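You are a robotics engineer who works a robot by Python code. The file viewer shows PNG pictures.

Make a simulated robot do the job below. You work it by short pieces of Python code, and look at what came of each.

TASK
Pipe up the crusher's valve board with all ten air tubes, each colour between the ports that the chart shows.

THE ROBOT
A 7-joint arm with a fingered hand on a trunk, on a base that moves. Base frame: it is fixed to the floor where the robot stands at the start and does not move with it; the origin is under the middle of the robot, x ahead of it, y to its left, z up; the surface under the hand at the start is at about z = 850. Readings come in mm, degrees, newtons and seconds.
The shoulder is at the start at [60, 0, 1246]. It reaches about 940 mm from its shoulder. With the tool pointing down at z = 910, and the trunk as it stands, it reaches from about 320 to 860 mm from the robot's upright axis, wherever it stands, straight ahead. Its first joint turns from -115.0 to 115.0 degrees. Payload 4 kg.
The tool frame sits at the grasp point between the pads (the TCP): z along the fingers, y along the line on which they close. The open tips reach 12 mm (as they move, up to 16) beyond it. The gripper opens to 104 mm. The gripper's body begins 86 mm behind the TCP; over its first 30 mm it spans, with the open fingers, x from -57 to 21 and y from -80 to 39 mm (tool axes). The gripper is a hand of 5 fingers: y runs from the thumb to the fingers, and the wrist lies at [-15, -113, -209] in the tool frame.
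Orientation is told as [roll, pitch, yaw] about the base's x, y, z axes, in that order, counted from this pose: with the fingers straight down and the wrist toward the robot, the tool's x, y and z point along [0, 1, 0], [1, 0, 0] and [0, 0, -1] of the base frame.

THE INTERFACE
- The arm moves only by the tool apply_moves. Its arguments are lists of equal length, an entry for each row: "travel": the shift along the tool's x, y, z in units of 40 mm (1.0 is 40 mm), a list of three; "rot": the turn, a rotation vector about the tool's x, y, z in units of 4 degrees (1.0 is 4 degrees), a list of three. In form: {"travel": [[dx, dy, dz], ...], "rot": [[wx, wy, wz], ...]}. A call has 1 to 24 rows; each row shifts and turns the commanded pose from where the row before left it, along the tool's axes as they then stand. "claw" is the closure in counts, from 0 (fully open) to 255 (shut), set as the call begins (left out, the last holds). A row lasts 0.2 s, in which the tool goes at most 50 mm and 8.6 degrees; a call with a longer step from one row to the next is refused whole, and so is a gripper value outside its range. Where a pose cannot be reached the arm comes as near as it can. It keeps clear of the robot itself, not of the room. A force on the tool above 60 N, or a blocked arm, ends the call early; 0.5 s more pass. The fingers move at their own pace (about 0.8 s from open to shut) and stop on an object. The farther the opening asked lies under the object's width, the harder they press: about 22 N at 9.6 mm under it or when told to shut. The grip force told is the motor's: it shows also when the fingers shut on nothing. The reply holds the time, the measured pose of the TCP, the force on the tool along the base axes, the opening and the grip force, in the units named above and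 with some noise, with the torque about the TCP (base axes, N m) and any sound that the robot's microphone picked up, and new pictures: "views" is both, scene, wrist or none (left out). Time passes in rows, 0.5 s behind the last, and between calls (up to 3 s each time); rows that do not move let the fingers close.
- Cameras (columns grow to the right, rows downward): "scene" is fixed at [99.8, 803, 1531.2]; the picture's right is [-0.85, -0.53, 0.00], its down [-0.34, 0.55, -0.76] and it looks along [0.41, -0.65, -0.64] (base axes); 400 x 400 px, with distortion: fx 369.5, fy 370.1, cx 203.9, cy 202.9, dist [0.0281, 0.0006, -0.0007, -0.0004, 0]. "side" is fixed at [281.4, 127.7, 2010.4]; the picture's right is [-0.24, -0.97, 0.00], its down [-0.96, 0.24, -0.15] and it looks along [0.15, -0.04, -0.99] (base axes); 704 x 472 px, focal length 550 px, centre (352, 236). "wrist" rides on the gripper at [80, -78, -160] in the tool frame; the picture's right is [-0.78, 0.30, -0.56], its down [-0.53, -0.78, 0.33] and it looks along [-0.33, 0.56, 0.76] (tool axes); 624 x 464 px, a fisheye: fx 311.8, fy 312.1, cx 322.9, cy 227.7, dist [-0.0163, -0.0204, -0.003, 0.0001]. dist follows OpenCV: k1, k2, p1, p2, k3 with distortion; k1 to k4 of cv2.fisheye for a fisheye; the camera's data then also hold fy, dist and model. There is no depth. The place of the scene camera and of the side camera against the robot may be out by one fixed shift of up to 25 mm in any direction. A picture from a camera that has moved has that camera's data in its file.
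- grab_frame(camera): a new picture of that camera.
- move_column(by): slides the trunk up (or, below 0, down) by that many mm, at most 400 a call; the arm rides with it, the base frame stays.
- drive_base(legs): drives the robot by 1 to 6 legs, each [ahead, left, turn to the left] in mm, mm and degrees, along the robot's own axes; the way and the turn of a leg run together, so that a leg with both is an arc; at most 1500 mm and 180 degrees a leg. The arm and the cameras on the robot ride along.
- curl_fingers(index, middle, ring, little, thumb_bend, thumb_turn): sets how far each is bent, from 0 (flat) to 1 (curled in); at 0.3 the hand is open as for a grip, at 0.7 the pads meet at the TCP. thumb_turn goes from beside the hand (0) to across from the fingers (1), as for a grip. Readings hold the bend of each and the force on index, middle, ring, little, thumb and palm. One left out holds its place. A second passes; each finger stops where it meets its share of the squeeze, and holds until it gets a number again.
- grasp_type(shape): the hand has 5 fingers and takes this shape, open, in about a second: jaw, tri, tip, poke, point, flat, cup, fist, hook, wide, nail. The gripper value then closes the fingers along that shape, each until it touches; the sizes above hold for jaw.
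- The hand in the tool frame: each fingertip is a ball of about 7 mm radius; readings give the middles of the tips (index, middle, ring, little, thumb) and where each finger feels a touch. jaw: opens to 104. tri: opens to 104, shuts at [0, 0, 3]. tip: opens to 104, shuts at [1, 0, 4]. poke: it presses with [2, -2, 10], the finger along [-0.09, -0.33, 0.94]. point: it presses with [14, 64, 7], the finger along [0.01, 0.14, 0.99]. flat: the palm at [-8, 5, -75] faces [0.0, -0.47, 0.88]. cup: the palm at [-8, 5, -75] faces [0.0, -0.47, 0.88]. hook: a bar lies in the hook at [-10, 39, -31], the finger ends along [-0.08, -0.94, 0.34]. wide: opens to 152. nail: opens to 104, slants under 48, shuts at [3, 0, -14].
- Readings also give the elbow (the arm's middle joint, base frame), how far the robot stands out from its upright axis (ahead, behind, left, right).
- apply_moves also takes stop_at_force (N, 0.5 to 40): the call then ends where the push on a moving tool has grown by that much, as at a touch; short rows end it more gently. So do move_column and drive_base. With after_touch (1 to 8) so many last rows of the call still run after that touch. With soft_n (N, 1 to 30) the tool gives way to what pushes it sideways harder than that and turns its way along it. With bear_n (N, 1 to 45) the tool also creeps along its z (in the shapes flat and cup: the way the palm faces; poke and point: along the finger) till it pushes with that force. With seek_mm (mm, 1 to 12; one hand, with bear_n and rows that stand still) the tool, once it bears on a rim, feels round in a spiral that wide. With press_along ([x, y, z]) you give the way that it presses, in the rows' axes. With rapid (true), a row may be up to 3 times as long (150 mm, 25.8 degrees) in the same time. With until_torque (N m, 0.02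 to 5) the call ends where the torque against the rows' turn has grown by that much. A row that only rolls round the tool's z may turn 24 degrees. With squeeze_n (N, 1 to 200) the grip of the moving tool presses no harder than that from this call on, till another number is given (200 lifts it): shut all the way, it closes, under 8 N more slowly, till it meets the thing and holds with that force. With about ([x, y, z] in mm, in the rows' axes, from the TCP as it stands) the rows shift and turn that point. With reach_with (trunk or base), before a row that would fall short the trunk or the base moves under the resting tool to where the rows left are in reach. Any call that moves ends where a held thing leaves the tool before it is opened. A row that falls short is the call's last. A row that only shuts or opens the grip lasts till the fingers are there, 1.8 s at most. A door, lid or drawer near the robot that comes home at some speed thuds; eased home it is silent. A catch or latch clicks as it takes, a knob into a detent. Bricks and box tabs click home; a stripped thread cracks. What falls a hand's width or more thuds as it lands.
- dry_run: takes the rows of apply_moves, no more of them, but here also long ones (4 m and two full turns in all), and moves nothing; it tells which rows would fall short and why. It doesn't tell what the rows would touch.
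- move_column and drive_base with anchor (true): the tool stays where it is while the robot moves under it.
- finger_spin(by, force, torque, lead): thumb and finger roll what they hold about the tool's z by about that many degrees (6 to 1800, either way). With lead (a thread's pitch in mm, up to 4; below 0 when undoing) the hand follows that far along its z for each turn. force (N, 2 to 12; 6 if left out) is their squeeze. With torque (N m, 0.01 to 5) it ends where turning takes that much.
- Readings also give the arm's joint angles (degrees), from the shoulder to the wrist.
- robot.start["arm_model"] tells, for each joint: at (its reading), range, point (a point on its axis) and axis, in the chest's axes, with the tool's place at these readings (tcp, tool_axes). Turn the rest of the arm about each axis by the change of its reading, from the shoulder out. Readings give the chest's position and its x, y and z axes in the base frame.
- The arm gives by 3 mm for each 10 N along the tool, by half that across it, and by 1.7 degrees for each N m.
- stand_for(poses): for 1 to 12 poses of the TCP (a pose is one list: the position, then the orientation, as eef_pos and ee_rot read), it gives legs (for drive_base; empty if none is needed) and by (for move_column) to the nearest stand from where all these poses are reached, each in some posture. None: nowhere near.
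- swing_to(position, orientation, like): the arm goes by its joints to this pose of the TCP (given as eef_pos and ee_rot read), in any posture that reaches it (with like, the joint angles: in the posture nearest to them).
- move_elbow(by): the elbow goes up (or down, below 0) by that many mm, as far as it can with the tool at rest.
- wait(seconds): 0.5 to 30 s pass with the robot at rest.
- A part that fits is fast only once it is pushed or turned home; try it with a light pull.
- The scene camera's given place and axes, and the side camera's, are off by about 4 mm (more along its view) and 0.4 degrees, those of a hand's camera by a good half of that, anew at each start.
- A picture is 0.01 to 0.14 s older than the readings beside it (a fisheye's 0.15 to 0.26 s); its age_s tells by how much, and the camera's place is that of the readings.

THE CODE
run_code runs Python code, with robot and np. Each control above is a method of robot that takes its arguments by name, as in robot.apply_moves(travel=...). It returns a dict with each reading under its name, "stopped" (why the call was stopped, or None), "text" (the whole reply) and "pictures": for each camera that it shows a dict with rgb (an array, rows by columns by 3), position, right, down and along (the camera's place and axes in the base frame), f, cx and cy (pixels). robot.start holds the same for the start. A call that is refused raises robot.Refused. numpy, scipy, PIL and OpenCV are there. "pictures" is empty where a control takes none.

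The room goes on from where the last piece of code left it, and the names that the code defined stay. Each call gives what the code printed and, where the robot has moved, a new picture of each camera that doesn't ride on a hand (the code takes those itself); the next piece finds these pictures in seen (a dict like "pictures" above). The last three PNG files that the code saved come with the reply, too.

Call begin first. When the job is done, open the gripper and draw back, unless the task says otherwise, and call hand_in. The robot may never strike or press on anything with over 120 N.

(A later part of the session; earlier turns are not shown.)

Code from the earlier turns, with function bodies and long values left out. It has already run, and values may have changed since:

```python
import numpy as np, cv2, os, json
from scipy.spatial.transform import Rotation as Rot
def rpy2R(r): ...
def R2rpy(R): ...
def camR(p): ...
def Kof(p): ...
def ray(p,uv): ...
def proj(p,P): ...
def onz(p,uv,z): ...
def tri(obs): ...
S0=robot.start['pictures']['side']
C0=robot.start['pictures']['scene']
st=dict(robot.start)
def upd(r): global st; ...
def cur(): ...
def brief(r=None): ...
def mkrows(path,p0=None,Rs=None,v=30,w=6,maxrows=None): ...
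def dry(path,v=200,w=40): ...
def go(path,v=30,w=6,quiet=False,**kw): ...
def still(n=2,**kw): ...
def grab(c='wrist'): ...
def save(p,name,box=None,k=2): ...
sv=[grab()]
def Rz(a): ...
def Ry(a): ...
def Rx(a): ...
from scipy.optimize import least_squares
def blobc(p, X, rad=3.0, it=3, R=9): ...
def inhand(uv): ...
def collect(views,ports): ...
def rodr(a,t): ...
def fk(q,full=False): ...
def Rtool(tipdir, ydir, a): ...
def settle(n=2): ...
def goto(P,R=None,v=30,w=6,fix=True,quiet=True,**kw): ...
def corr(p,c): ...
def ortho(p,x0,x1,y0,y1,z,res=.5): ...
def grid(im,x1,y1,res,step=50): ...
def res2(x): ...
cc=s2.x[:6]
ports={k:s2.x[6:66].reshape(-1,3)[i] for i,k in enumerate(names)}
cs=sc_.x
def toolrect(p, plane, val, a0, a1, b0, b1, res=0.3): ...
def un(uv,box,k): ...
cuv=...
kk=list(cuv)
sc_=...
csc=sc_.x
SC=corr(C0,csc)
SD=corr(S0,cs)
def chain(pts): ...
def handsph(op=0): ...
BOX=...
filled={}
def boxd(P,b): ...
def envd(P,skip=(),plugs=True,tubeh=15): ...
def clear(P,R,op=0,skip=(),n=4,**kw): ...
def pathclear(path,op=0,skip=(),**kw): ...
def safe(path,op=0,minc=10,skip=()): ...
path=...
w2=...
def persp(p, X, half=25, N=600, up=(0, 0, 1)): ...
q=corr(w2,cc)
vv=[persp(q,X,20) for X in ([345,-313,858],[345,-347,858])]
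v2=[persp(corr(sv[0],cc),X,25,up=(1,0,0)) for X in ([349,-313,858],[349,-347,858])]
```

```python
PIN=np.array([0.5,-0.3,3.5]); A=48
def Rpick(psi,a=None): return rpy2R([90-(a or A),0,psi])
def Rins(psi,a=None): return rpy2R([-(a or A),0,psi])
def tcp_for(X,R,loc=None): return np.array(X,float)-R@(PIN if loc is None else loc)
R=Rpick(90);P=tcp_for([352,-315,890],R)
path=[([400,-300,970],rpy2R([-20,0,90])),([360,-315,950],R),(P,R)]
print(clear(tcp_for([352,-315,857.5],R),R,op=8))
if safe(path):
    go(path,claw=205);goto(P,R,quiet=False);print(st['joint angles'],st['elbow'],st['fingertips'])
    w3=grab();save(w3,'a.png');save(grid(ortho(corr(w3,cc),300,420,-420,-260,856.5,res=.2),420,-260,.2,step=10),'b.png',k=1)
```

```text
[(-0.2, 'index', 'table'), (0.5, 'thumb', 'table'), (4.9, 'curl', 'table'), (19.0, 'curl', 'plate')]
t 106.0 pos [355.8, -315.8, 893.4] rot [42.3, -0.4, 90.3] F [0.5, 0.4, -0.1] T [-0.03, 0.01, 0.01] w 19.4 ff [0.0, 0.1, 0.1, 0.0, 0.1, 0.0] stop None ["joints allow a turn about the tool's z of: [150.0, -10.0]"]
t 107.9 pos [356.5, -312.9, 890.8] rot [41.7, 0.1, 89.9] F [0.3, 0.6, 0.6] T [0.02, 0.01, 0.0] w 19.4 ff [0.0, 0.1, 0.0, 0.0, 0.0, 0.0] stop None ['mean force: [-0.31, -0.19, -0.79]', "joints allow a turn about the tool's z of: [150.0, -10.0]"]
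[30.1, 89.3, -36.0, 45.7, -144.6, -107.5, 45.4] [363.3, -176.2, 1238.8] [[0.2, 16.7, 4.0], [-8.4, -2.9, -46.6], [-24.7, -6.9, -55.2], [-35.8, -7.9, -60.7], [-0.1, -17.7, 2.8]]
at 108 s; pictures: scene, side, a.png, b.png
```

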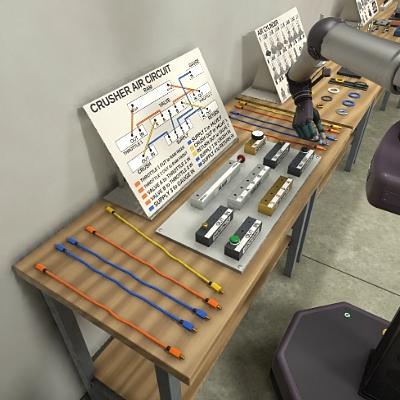

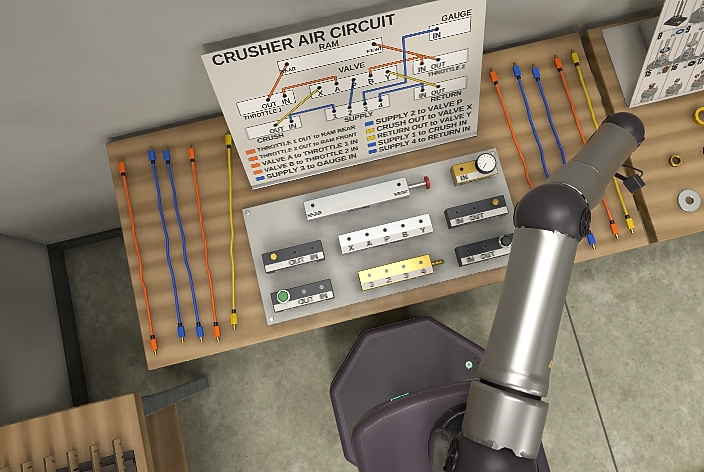

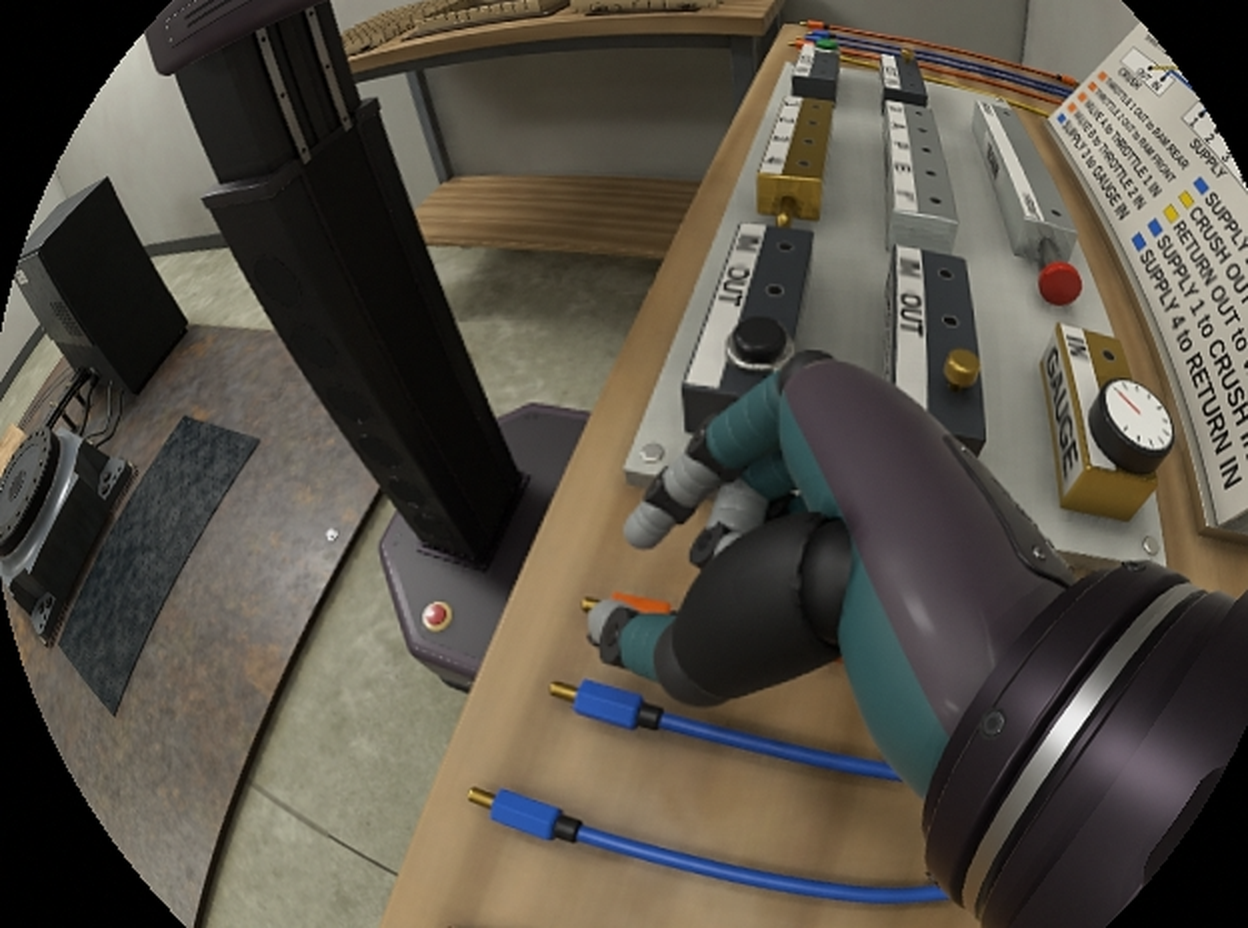

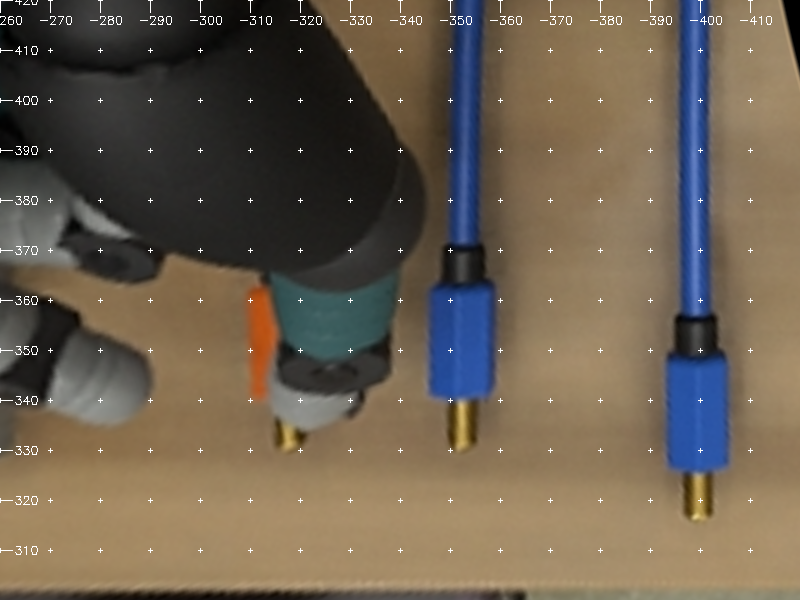

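```python
def servo(P,R,tol=.6,it=6,g=.5,verbose=False,rt=.4,ax=(1,1,1),**kw):
    P=np.array(P,float)
    for i in range(it):
        p,Rc=cur();e=(P-p)*ax;rv=Rot.from_matrix(Rc.T@R).as_rotvec(degrees=True)
        if verbose: print(i,e,np.round(rv,2).tolist())
        if np.linalg.norm(e)<tol and np.linalg.norm(rv)<rt: break
        if np.linalg.norm(e)>15: print('servo far',e);break
        r=upd(robot.apply_moves(travel=[(Rc.T@e*g/40).tolist(),[0,0,0]],rot=[(rv*g/4).tolist(),[0,0,0]],**kw))
        if r['stopped']: brief();break
    return P-cur()[0]
P=tcp_for([351.5,-316.5,875],R)
go([(P,R)],v=8);still(1)
print(servo(P,R,verbose=True,it=8))
brief();print(st['joint angles'])
```

```text
t 108.8 pos [352.7, -318.1, 877.8] rot [41.7, 0.1, 89.9] F [-0.7, -0.5, 0.0] T [0.03, 0.03, 0.04] w 19.4 ff [0.0, 0.1, 0.0, 0.0, 0.0, 0.0] stop None ["joints allow a turn about the tool's z of: [150.0, -10.0]"]
0 [ 1.5  1.9 -0.4] [0.07, 0.5, -0.07]
1 [ 0.8 -0.6 -0.5] [0.07, -0.4, 0.07]
2 [0.4 1.2 0.4] [0.13, 0.2, -0.15]
3 [ 0.6 -0.9 -0.1] [0.13, 0.2, -0.15]
4 [ 0.2 -1.1 -0.5] [-0.34, -0.2, 0.23]
5 [ 0.4 -0.9 -0. ] [-0.28, -0.1, 0.16]
6 [-3.   0.6  0.2] [0.14, 0.1, -0.01]
7 [ 0.9 -0.4 -0.5] [0.14, 0.1, -0.01]
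[ 0.9 -0.5 -0.6]
t 114.5 pos [353.3, -315.7, 877.9] rot [41.9, -0.1, 89.9] F [-0.2, -0.7, -0.1] T [0.03, 0.01, 0.01] w 19.4 ff [0.0, 0.0, 0.1, 0.1, 0.0, 0.0] stop None ["joints allow a turn about the tool's z of: [150.0, -10.0]"]
[31.0, 91.7, -36.0, 42.8, -144.0, -108.0, 46.0]
at 115 s; pictures: scene, side
```

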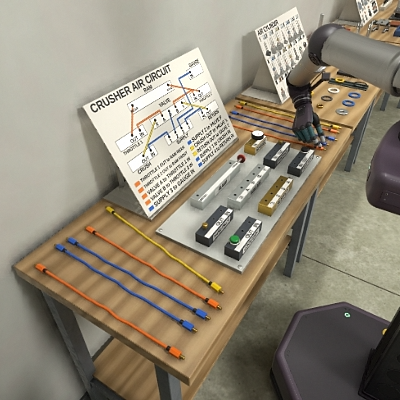

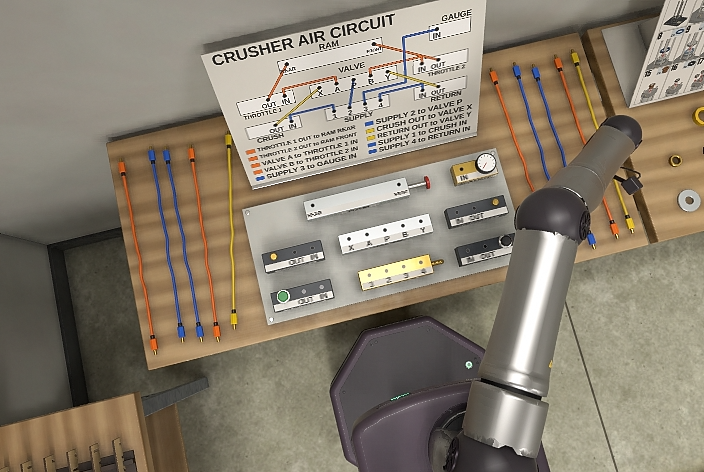

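```python
def bluec(p,ref):
    q=dict(ref);q['rgb']=p['rgb']
    im=ortho(q,310,380,-412,-385,856.5,res=.2).astype(float)
    im2=ortho(q,310,356,-412,-385,856.5,res=.2).astype(float)
    m=np.clip((im2[...,2]-im2[...,0]+30)/90,0,1)
    m[:40]=0
    ii,jj=np.indices(m.shape)
    # front edge from column sums, lateral from centroid
    return np.array([348-m[40:,50:90].sum(0).mean()*.2,-385-(m*jj).sum()/m.sum()*.2])
ref=corr(grab(),cc);b0=bluec(ref,ref);p0=cur()[0];acc=np.zeros(3)
for d in [(1,0,0),(1,0,0),(-1,0,0),(-1,0,0),(0,1,0),(0,1,0),(0,-1,0),(0,-1,0),(0,.3,0),(0,-.3,0)]:
    acc+=d
    upd(robot.apply_moves(travel=[(R.T@np.array(d)/40).tolist(),[0,0,0],[0,0,0]],rot=[[0,0,0]]*3))
    w=grab();print(acc,'read',cur()[0]-p0,'seen',np.round(b0-bluec(w,ref),2).tolist())
```

```text
[1. 0. 0.] read [ 0.  -1.7 -0.5] seen [0.68, -0.52]
[2. 0. 0.] read [ 1.6 -1.4 -0.7] seen [0.74, -0.36]
[1. 0. 0.] read [ 1.6 -1.4 -0.7] seen [0.82, -0.3]
[0. 0. 0.] read [ 0.6 -0.8 -0.2] seen [0.2, -0.15]
[0. 1. 0.] read [ 0.3 -0.7 -0.2] seen [0.07, 0.29]
[0. 2. 0.] read [ 1.3  0.9 -0.7] seen [-0.0, 1.39]
[0. 1. 0.] read [ 0.3  0.5 -0.9] seen [0.34, 1.08]
[0. 0. 0.] read [-1.  -1.5  0. ] seen [0.31, -0.18]
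[0.  0.3 0. ] read [-1.  -1.5  0. ] seen [0.28, -0.39]
[0. 0. 0.] read [-1.  -1.5  0. ] seen [0.35, -0.39]
at 122 s; pictures: scene, side
```

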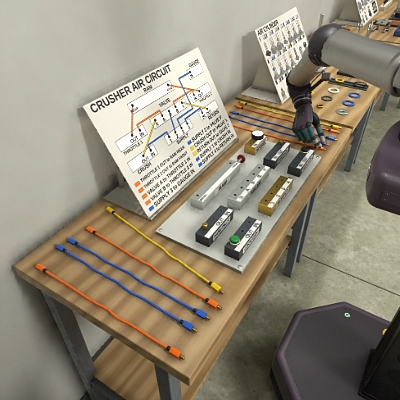

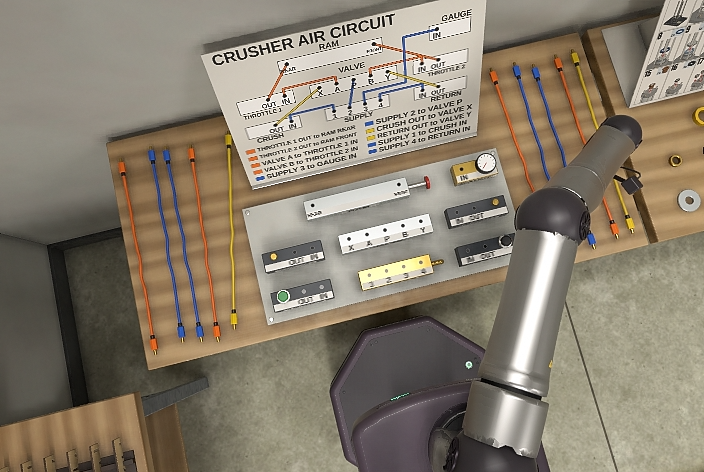

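```python
def raw(): return np.array(st['eef_pos'],float), rpy2R(st['ee_rot'])
KF=dict(p=raw()[0]+[.5,.6,0],R=raw()[1],vp=.3,vr=.02,last=raw()[0])
def cur(): return KF['p'].copy(),KF['R'].copy()
def kreset(): KF.update(p=raw()[0],R=raw()[1],vp=1.5,vr=.04,last=raw()[0]+9)
def kupd():
    p,R=raw()
    if np.linalg.norm(p-KF['last'])<.35: return
    KF['last']=p
    if np.linalg.norm(p-KF['p'])>5 or Rot.from_matrix(KF['R'].T@R).magnitude()>np.radians(1.5): kreset();KF['last']=p;return
    g=KF['vp']/(KF['vp']+.7);KF['p']=KF['p']+g*(p-KF['p']);KF['vp']*=1-g
    g=KF['vr']/(KF['vr']+.03);KF['R']=KF['R']@Rot.from_rotvec(g*Rot.from_matrix(KF['R'].T@R).as_rotvec()).as_matrix();KF['vr']*=1-g
def still(n=2,**kw):
    r=upd(robot.apply_moves(travel=[[0,0,0]]*n,rot=[[0,0,0]]*n,**kw))
    if r['stopped'] or 'bear_n' in kw or 'soft_n' in kw: kreset()
    else: kupd()
    return r
def go(path,v=30,w=6,quiet=False,pad=2,**kw):
    p0,_=cur();tr,ro=mkrows(path,v=v,w=w)
    tr+=[[0,0,0]]*pad;ro+=[[0,0,0]]*pad
    for i in range(0,len(tr),24):
        r=upd(robot.apply_moves(travel=tr[i:i+24],rot=ro[i:i+24],**kw))
        if r['stopped']: break
    if r['stopped'] or 'bear_n' in kw or 'soft_n' in kw: kreset()
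    else:
        KF['p']=np.array(path[-1][0],float)
        if path[-1][1] is not None: KF['R']=path[-1][1].copy()
        KF['vp']+=.06+(.003*np.linalg.norm(KF['p']-p0))**2;KF['vr']+=.003
        kupd()
    if not quiet or r['stopped']: brief(r)
    return r
def goto(P,R=None,v=30,w=6,quiet=True,tol=.5,**kw):
    if R is None: R=cur()[1]
    r=go([(P,R)],v=v,w=w,quiet=True,**kw)
    for i in range(2):
        if r['stopped']: return r
        p,Rc=cur()
        if np.linalg.norm(p-P)>12: print('far off',p,P); brief(); return st
        if np.linalg.norm(p-P)>tol or Rot.from_matrix(Rc.T@R).magnitude()>np.radians(.3): r=go([(P,R)],quiet=True)
    if not quiet: brief()
    return st
def rel(d,v=5,**kw):
    p,R=cur();return go([(p+np.array(d,float),R)],v=v,**kw)
P=tcp_for([351.8,-316.2,864],R)
goto(P,R,v=5,quiet=False)
r=rel([0,0,-10],v=1,stop_at_force=2,pad=0)
still(3);brief();print('pinch',raw()[0]+raw()[1]@PIN)
w4=grab();save(w4,'a.png',box=(250,220,400,370),k=6)
```

```text
t 123.6 pos [356.0, -316.5, 865.6] rot [41.9, -0.1, 89.9] F [-1.2, -0.2, -0.3] T [-0.02, -0.01, 0.03] w 19.4 ff [0.0, 0.0, 0.0, 0.1, 0.0, 0.0] stop None ['mean force: [-0.41, -0.39, -0.18]', "joints allow a turn about the tool's z of: [150.0, -10.0]"]
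t 125.7 pos [354.2, -315.2, 862.7] rot [41.9, -0.1, 89.9] F [-0.5, 0.2, -0.4] T [0.02, 0.01, -0.01] w 22.4 ff [0.0, 0.0, 0.0, 0.0, 0.7, 0.0] stop stopped in row 8: the force on the tool changed by as much as was asked; the commanded pose now lies on the row's line, as far along as the tool got ['touch: [-, -, -, -, [-6.1, -20.0, 11.5]]', "joints allow a turn about the tool's z of: [150.0, -10.0]", "stopped in row 8: the force on the tool changed by as much as was asked; the commanded pose now lies on the row's line, as far along as the tool got"]
t 126.5 pos [354.3, -315.2, 863.1] rot [41.9, 0.0, 89.9] F [0.1, -0.3, 0.8] T [-0.05, -0.01, -0.02] w 20.7 ff [0.0, 0.0, 0.1, 0.1, 1.4, 0.0] stop None ['mean force: [0.07, -0.05, 1.25]', 'touch: [-, -, -, -, [-5.6, -20.4, 11.5]]', "joints allow a turn about the tool's z of: [150.0, -10.0]"]
pinch [ 351.6 -315.5  860.8]
at 126 s; pictures: scene, side, a.png
```

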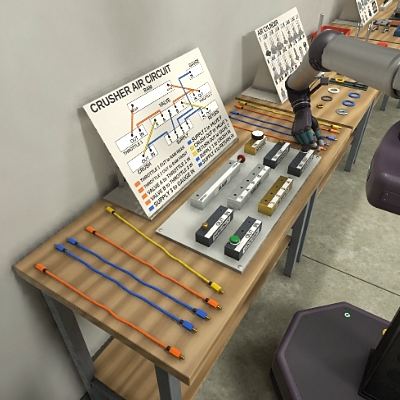

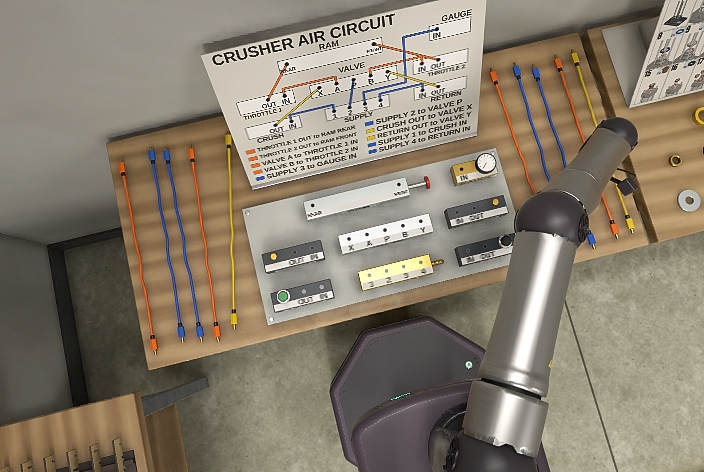

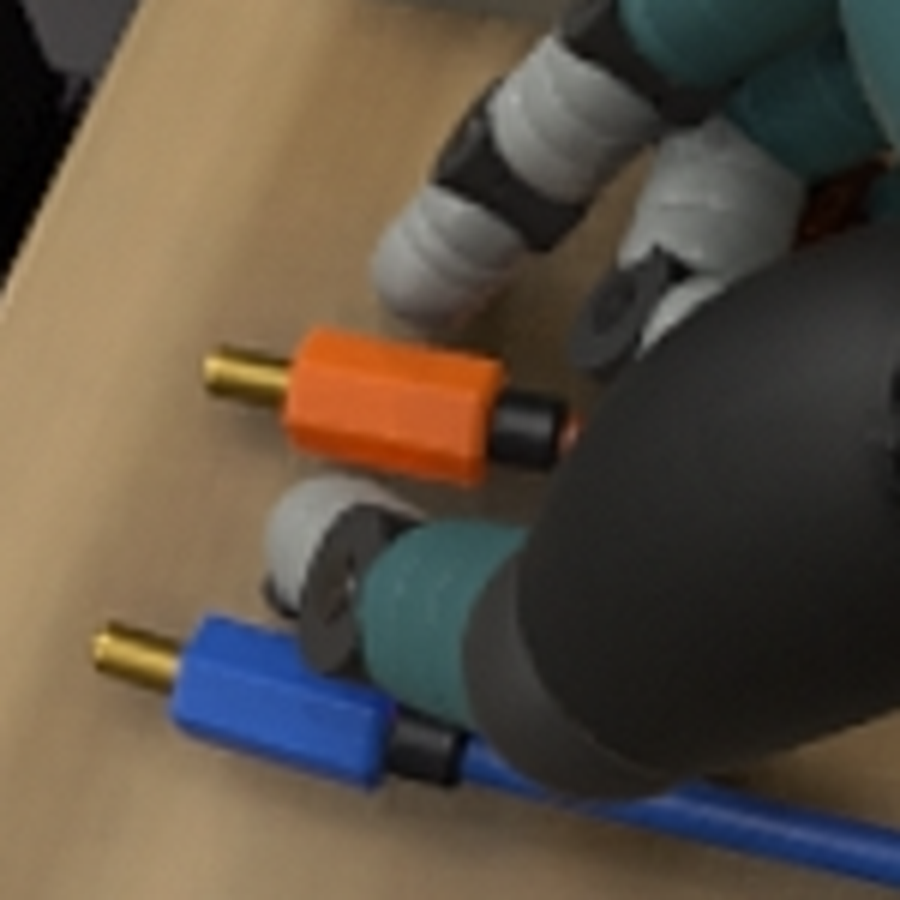

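```python
r=still(5,claw=255);brief();print(st['fingertips'],st['gripper_force'],st['bend'])
w5=grab()
rel([0,0,15],v=4);print(st['fingertips'],st['gripper_force'])
w6=grab()
save(np.hstack([w['rgb'][230:350,260:380] for w in (w5,w6)]),'a.png',k=6)
```

```text
t 128.7 pos [355.8, -316.3, 863.3] rot [42.4, 0.1, 90.2] F [0.8, 0.0, 4.3] T [0.04, -0.01, -0.04] w 4.6 ff [19.1, 0.1, 0.0, 0.1, 18.2, 0.0] stop None ['mean force: [-0.11, -0.04, 3.51]', 'touch: [[1.2, 4.7, 5.9], -, -, -, [0.4, -4.5, 3.9]]', "joints allow a turn about the tool's z of: [150.0, -10.0]"]
[[1.7, 6.0, 2.9], [-8.6, -2.5, -58.1], [-24.7, -5.6, -65.4], [-37.3, -5.7, -70.1], [2.4, -6.3, 0.9]] 22.2 [0.71, 1.0, 1.0, 1.0, 0.69, 1.0]
t 129.9 pos [355.5, -316.4, 876.6] rot [42.4, 0.1, 90.2] F [0.0, -1.4, 0.0] T [-0.02, 0.01, 0.02] w 4.8 ff [6.0, 0.1, 0.0, 0.0, 5.9, 0.1] stop None ['mean force: [-0.29, 0.19, -0.28]', 'touch: [[-2.9, 5.3, 8.5], -, -, -, [-3.8, -4.0, 7.7]]', "joints allow a turn about the tool's z of: [150.0, -10.0]"]
[[2.2, 4.5, 3.4], [-8.6, -2.0, -59.5], [-25.2, -4.2, -66.0], [-37.3, -5.7, -70.1], [-0.2, -4.5, 1.3]] 9.8
at 130 s; pictures: scene, side, a.png
```

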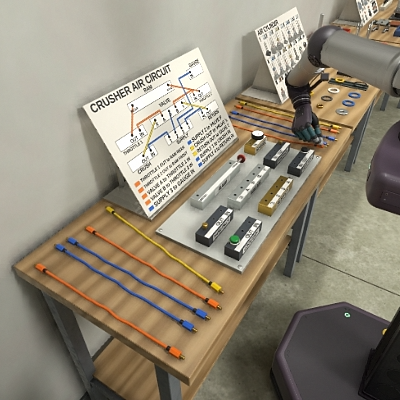

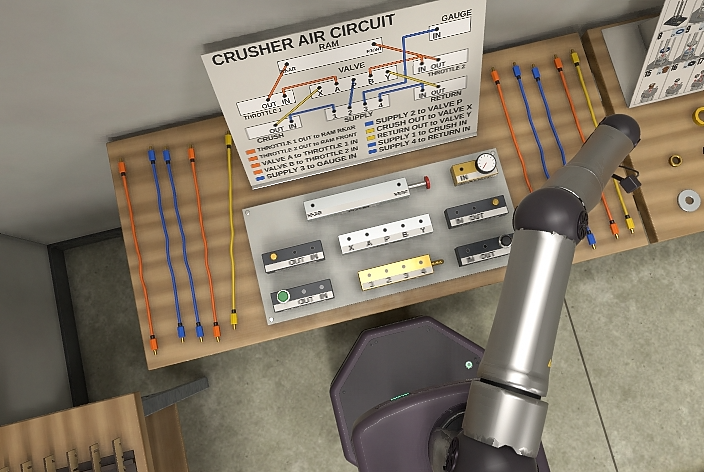

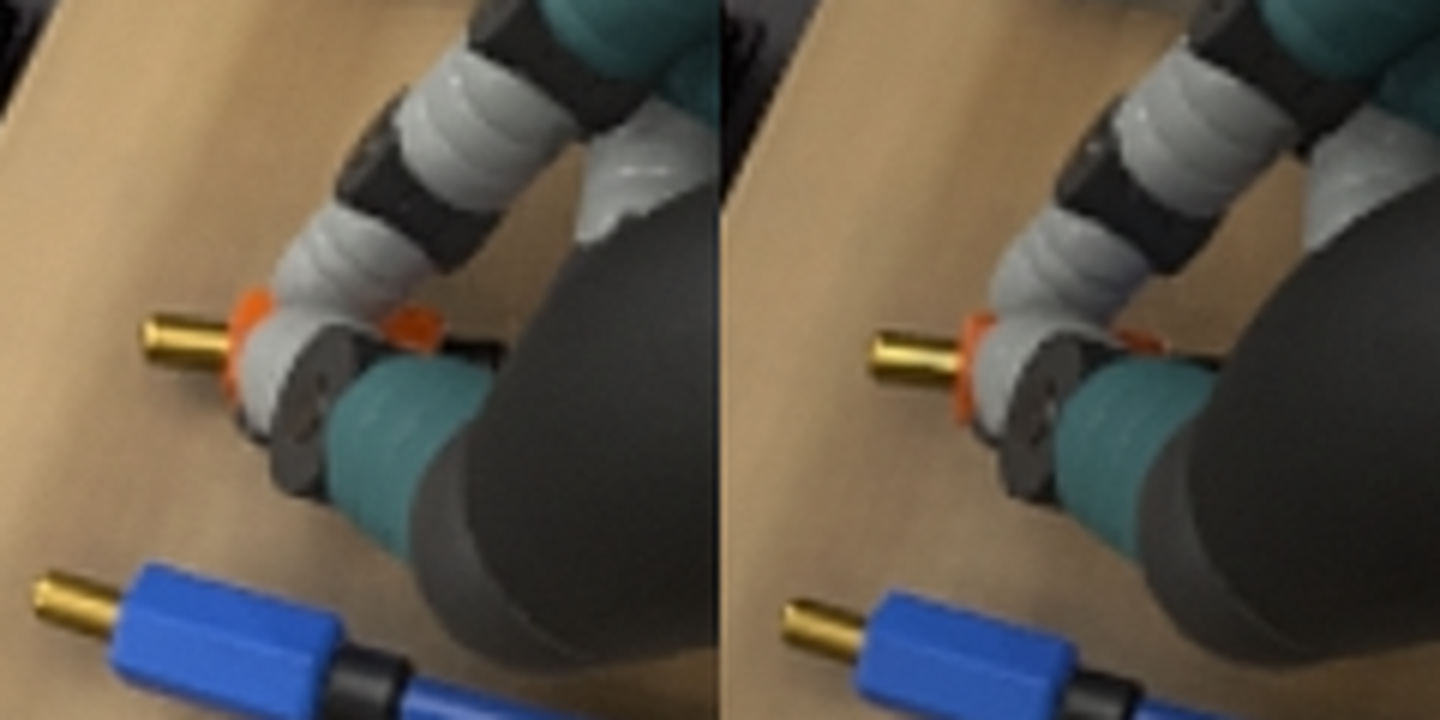

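```python
def touch(): return [l for l in st['text'].split('\n') if l.startswith('touch')]
def fing(): print('w',st['gripper_width'],'gf',st['gripper_force'],'ff',st['finger forces'],'tips',st['fingertips'][0],st['fingertips'][4],touch(),'F',st['contact_force'])
r=rel([0,0,-14],v=2,stop_at_force=2,pad=0)
still(4,claw=205);fing();brief()
w7=grab()
still(8,claw=255,squeeze_n=4);fing();w8=grab()
still(5,claw=255,squeeze_n=7);fing();w9=grab()
save(np.hstack([w['rgb'][230:350,270:370] for w in (w7,w8,w9)]),'a.png',k=5)
```

```text
t 131.7 pos [354.8, -316.6, 868.2] rot [42.4, 0.1, 90.2] F [-0.8, 0.0, 0.4] T [0.03, 0.01, 0.02] w 3.1 ff [7.6, 0.0, 0.0, 0.1, 8.0, 0.0] stop stopped in row 6: the force on the tool changed by as much as was asked; the commanded pose now lies on the row's line, as far along as the tool got ['touch: [[-3.0, 4.9, 9.5], -, -, -, [-3.7, -3.7, 7.8]]', "joints allow a turn about the tool's z of: [150.0, -10.0]", "stopped in row 6: the force on the tool changed by as much as was asked; the commanded pose now lies on the row's line, as far along as the tool got"]
w 18.3 gf 0.0 ff [0.0, 0.1, 0.0, 0.0, 0.0, 0.0] tips [1.4, 17.1, 3.2] [-0.2, -18.3, 2.7] [] F [-0.5, 0.2, -0.4]
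t 133.2 pos [354.9, -316.5, 868.2] rot [42.4, 0.1, 90.2] F [-0.5, 0.2, -0.4] T [0.02, -0.02, 0.03] w 18.3 ff [0.0, 0.1, 0.0, 0.0, 0.0, 0.0] stop None ['mean force: [0.01, -0.08, 0.03]', "joints allow a turn about the tool's z of: [150.0, -10.0]"]
w 0.3 gf 4.1 ff [0.0, 0.1, 0.0, 0.0, 0.0, 0.0] tips [1.9, 2.0, 3.1] [-0.1, -9.1, 2.7] [] F [0.1, -0.4, 2.8]
w 0.3 gf 4.9 ff [0.0, 0.0, 0.0, 0.0, 0.0, 0.0] tips [1.9, 2.0, 3.1] [-0.1, -8.1, 3.0] [] F [0.2, -0.7, 2.6]
at 137 s; pictures: scene, side, a.png
```

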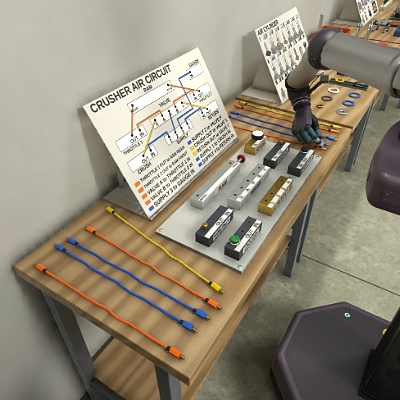

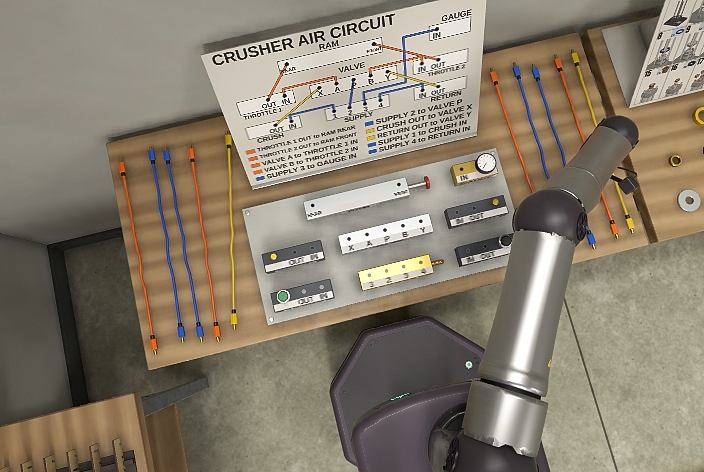

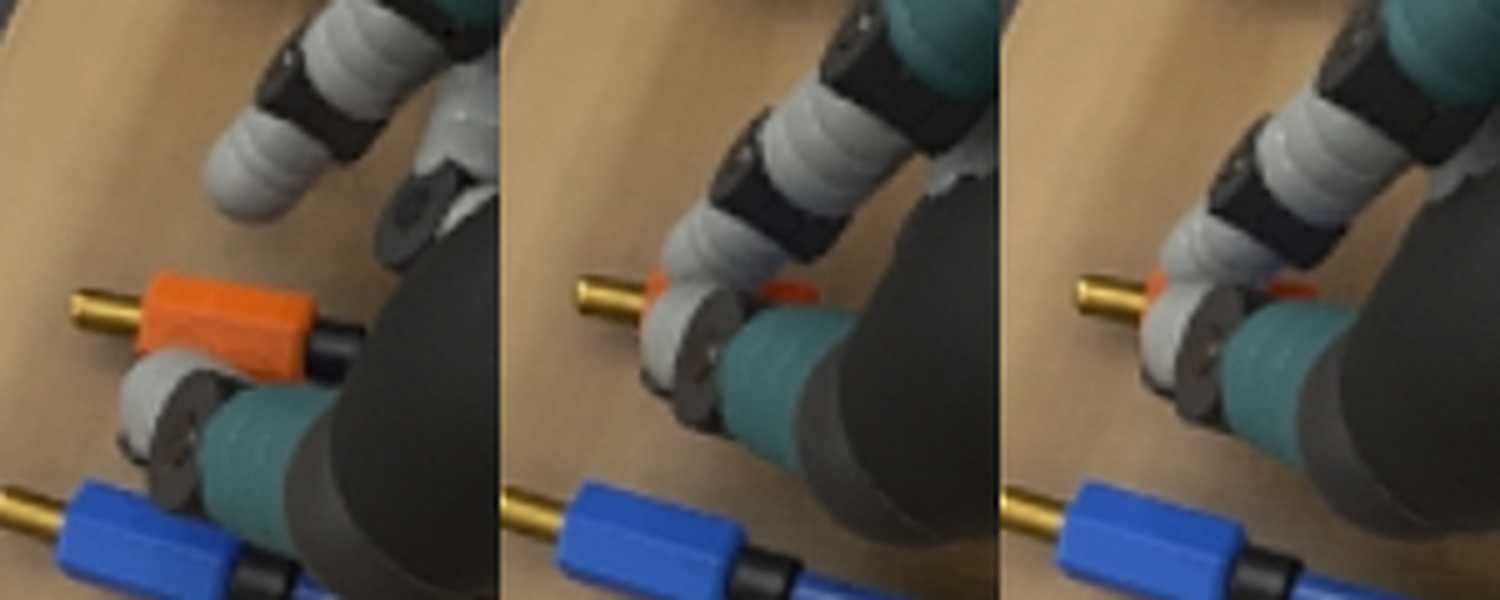

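```python
still(4,claw=205)
r=rel([0,0,-8],v=1,stop_at_force=3,pad=0)
still(2);fing();brief()
w7=grab()
still(8,claw=255,squeeze_n=3);fing();w8=grab()
still(5,claw=255,squeeze_n=6);fing();w9=grab()
save(np.hstack([w['rgb'][230:350,270:370] for w in (w7,w8,w9)]),'a.png',k=5)
```

```text
t 140.1 pos [356.2, -316.4, 861.7] rot [42.4, 0.1, 90.2] F [0.6, 0.3, 2.3] T [0.0, 0.0, 0.01] w 19.9 ff [0.9, 0.1, 0.0, 0.0, 1.8, 0.0] stop None ['touch: [[-5.0, 17.3, 11.4], -, -, -, [-4.7, -19.7, 12.1]]', "joints allow a turn about the tool's z of: [150.0, -10.0]"]
w 19.0 gf 0.1 ff [0.9, 0.0, 0.1, 0.1, 2.2, 0.1] tips [0.6, 17.2, 4.1] [1.1, -17.2, 2.9] ['touch: [[-4.8, 18.1, 11.1], -, -, -, [-5.2, -20.9, 12.1]]'] F [0.6, -0.1, 3.6]
t 140.6 pos [356.2, -316.6, 861.7] rot [42.4, 0.1, 90.3] F [0.6, -0.1, 3.6] T [-0.06, 0.0, 0.03] w 19.0 ff [0.9, 0.0, 0.1, 0.1, 2.2, 0.1] stop None ['mean force: [0.64, -0.01, 2.85]', 'touch: [[-4.8, 18.1, 11.1], -, -, -, [-5.2, -20.9, 12.1]]', "joints allow a turn about the tool's z of: [150.0, -10.0]"]
w 8.7 gf 2.6 ff [1.7, 0.0, 0.1, 0.0, 2.6, 0.1] tips [1.0, 9.3, 3.9] [0.9, -12.1, 1.8] ['touch: [[-0.6, 6.5, 5.4], -, -, -, [-2.1, -8.9, 6.5]]'] F [-0.9, -1.2, 2.6]
w 8.9 gf 2.8 ff [2.0, 0.0, 0.0, 0.1, 2.6, 0.1] tips [1.0, 9.3, 3.9] [0.7, -10.9, 2.2] ['touch: [[0.0, 6.3, 5.6], -, -, -, [-2.0, -8.2, 7.0]]'] F [-0.4, 1.1, 1.0]
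at 144 s; pictures: scene, side, a.png
```

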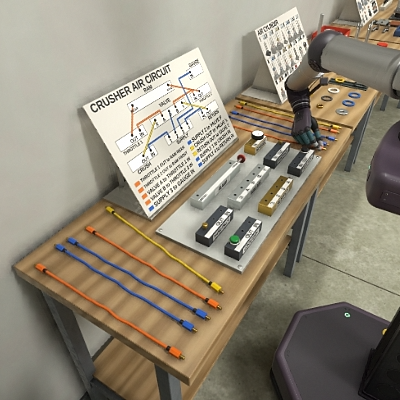

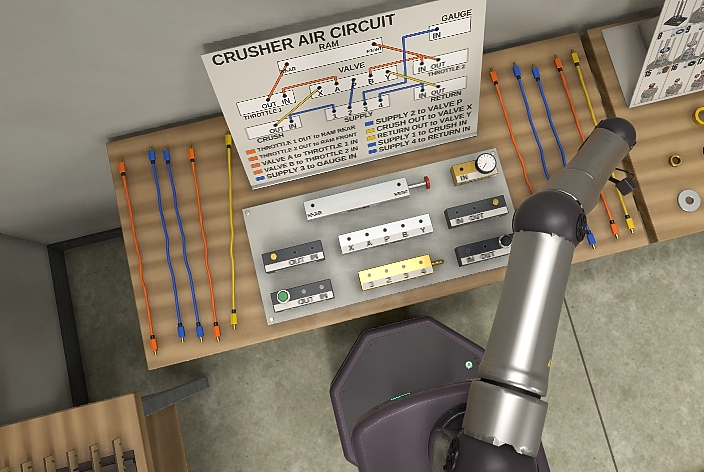

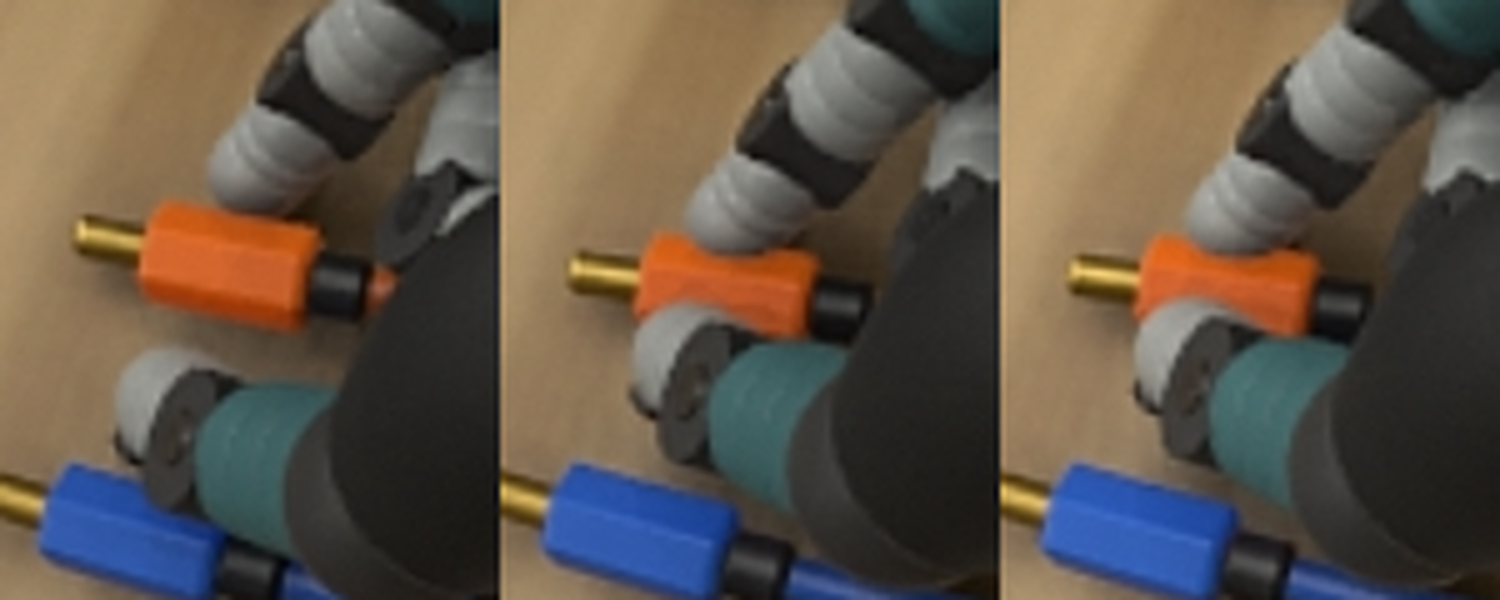

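```python
ims=[]
for s_n in (6,9,12):
    still(10,claw=255,squeeze_n=s_n);print(s_n,end=' ');fing();ims.append(grab()['rgb'][230:350,270:370])
save(np.hstack(ims),'a.png',k=5)
```

```text
6 w 8.9 gf 3.1 ff [2.3, 0.1, 0.0, 0.1, 2.2, 0.0] tips [1.0, 9.3, 3.9] [0.7, -10.9, 2.2] ['touch: [[-0.4, 5.8, 5.8], -, -, -, [-0.3, -8.2, 4.9]]'] F [1.0, -0.4, 1.1]
9 w 6.2 gf 3.8 ff [3.2, 0.0, 0.0, 0.0, 2.8, 0.0] tips [0.9, 8.2, 3.6] [1.9, -11.7, 3.1] ['touch: [[0.1, 5.0, 4.9], -, -, -, [0.2, -7.0, 4.4]]'] F [0.3, 0.3, 0.8]
12 w 6.1 gf 5.1 ff [4.1, 0.0, 0.1, 0.1, 3.9, 0.0] tips [1.4, 7.8, 3.7] [1.9, -11.7, 3.1] ['touch: [[-0.1, 5.1, 6.0], -, -, -, [0.4, -6.8, 5.2]]'] F [0.0, -0.5, 0.2]
at 150 s; pictures: scene, side, a.png
```

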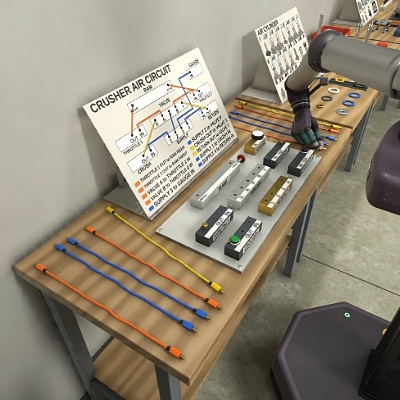

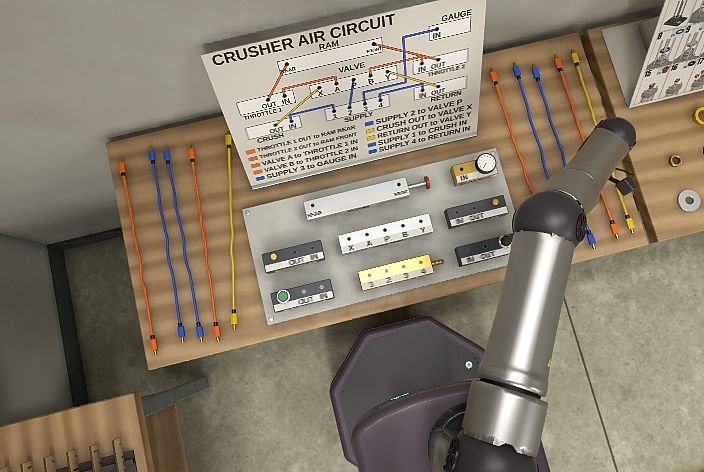

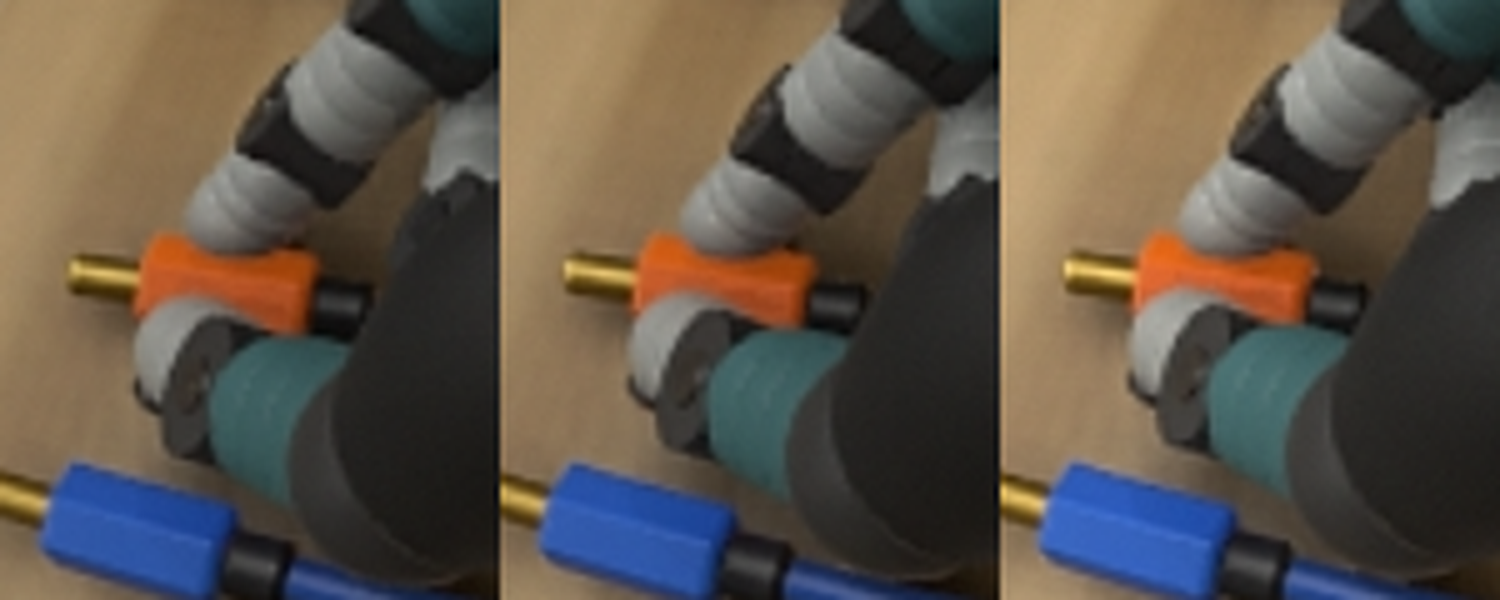

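```python
ims=[]
still(10);fing()
rel([0,0,25],v=4);fing();ims.append(grab()['rgb'][230:350,270:370])
upd(robot.wait(seconds=5));fing();ims.append(grab()['rgb'][230:350,270:370])
still(10,claw=255,squeeze_n=18);fing();ims.append(grab()['rgb'][230:350,270:370])
save(np.hstack(ims),'a.png',k=5)
save(grab('scene'),'b.png',box=(230,60,380,190),k=7)
```

```text
w 6.1 gf 5.5 ff [4.0, 0.0, 0.0, 0.1, 3.9, 0.1] tips [1.4, 7.8, 3.7] [1.9, -11.7, 3.1] ['touch: [[-0.4, 5.8, 4.8], -, -, -, [-0.3, -5.8, 5.2]]'] F [1.3, -0.7, 2.0]
t 153.4 pos [355.6, -315.7, 873.9] rot [42.4, 0.1, 90.2] F [-0.2, -0.9, 0.2] T [0.0, -0.03, 0.01] w 0.0 ff [0.0, 0.1, 0.1, 0.1, 0.0, 0.0] stop stopped in row 6: the held thing left the tool; the commanded pose is now the measured one ["joints allow a turn about the tool's z of: [150.0, -10.0]", 'stopped in row 6: the held thing left the tool; the commanded pose is now the measured one']
w 0.0 gf 6.2 ff [0.0, 0.1, 0.1, 0.1, 0.0, 0.0] tips [1.6, 4.0, 3.8] [0.9, -6.0, 2.9] [] F [-0.2, -0.9, 0.2]
w 0.0 gf 12.2 ff [0.0, 0.0, 0.1, 0.0, 0.1, 0.0] tips [1.4, 2.7, 4.0] [-0.9, -8.7, 3.7] [] F [-0.5, 0.4, 0.8]
w 0.0 gf 18.2 ff [0.0, 0.0, 0.0, 0.0, 0.0, 0.0] tips [1.4, 2.7, 4.0] [-0.9, -8.7, 3.7] [] F [0.3, 0.2, 0.6]
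at 161 s; pictures: scene, side, a.png, b.png
```

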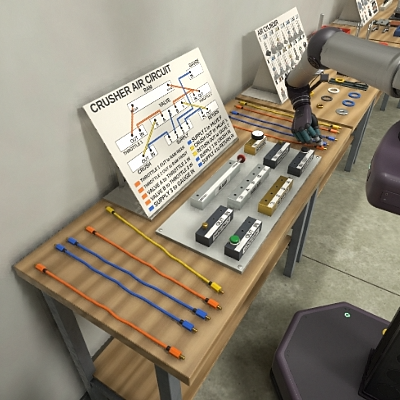

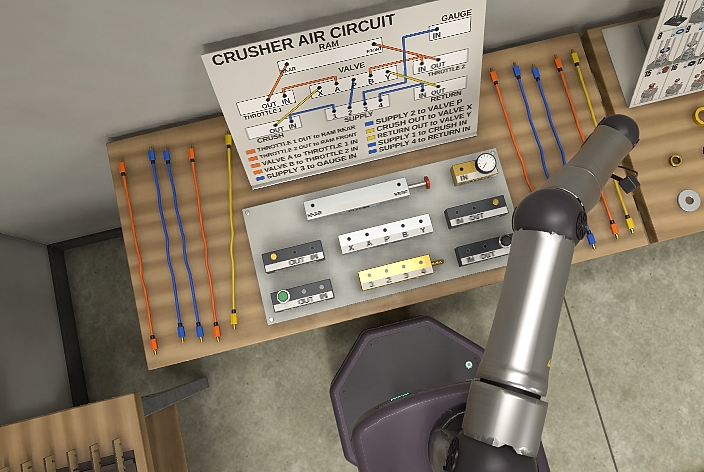

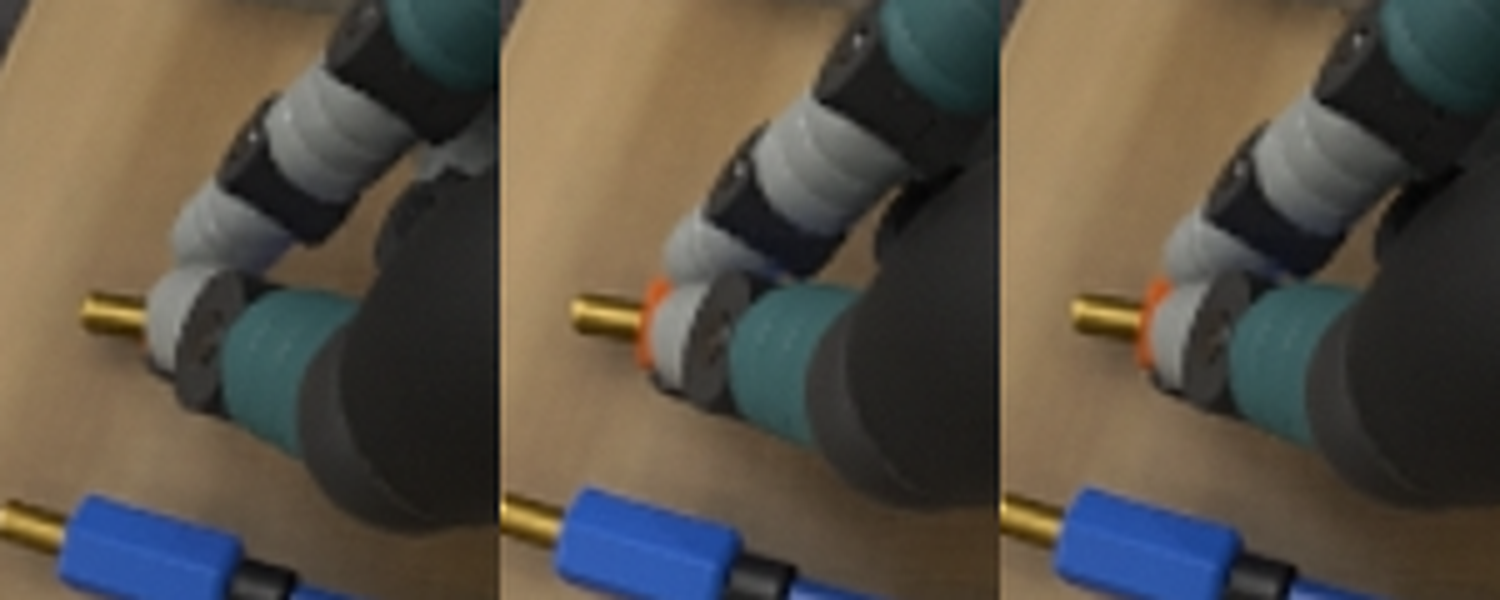

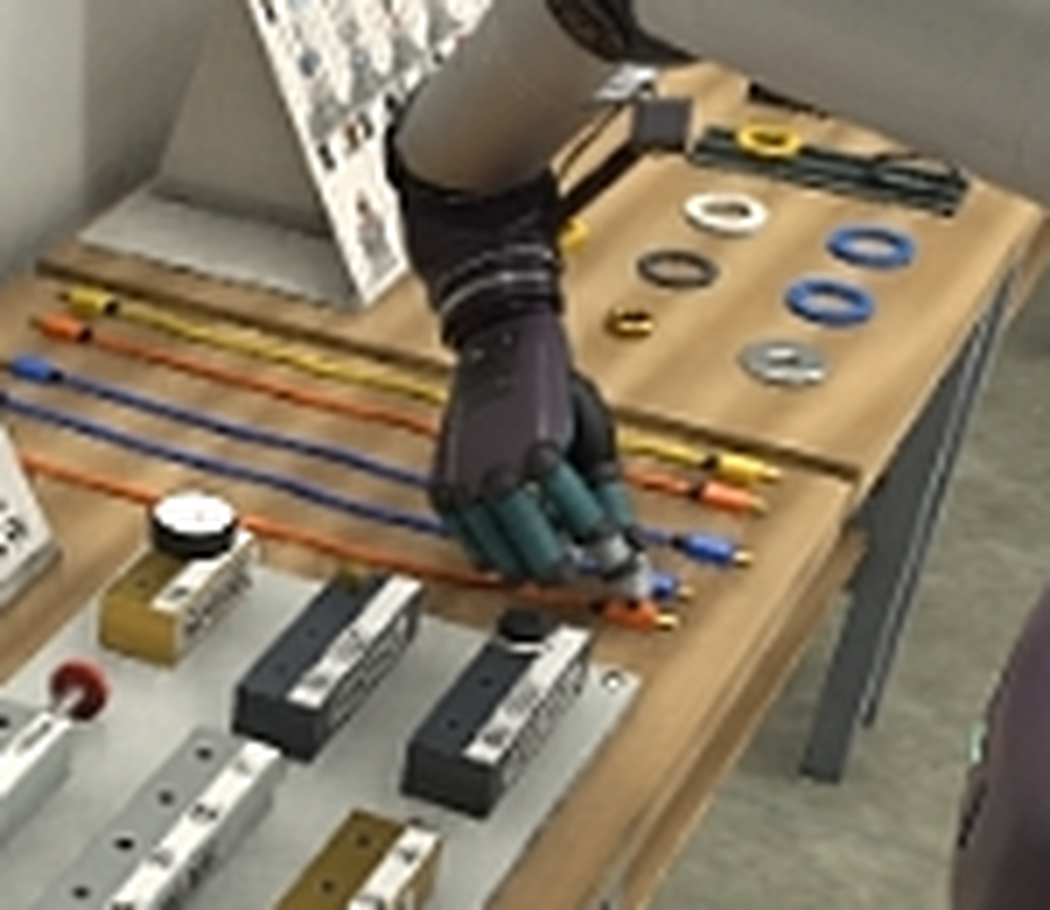

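```python
rel([0,0,40],v=10,quiet=True)
upd(robot.grasp_type(shape='nail'));still(5,claw=200,squeeze_n=200);fing()
NP=np.array([2.5,-0.3,-14.5])
R=rpy2R([0,0,90]);P=tcp_for([352,-316.5,900],R,NP)
if safe([(P,R)],minc=5):
    goto(P+[0,20,0],R,quiet=False)
    w=grab();save(grid(ortho(corr(w,cc),300,420,-380,-260,856.5,res=.2),420,-260,.2,step=10),'b.png',k=1)
```

```text
w 22.3 gf 0.0 ff [0.0, 0.0, 0.0, 0.1, 0.0, 0.1] tips [2.2, 19.2, -13.3] [2.0, -18.3, -15.2] [] F [-0.1, -0.1, 0.1]
t 171.2 pos [353.8, -296.0, 884.9] rot [-0.3, 0.0, 90.0] F [-0.4, 1.1, 0.0] T [-0.01, -0.02, 0.01] w 22.1 ff [0.0, 0.1, 0.1, 0.0, 0.1, 0.1] stop None ['mean force: [-0.11, -0.14, -0.4]', "joints allow a turn about the tool's z of: [350.0, -200.0]"]
at 171 s; pictures: scene, side, b.png
```

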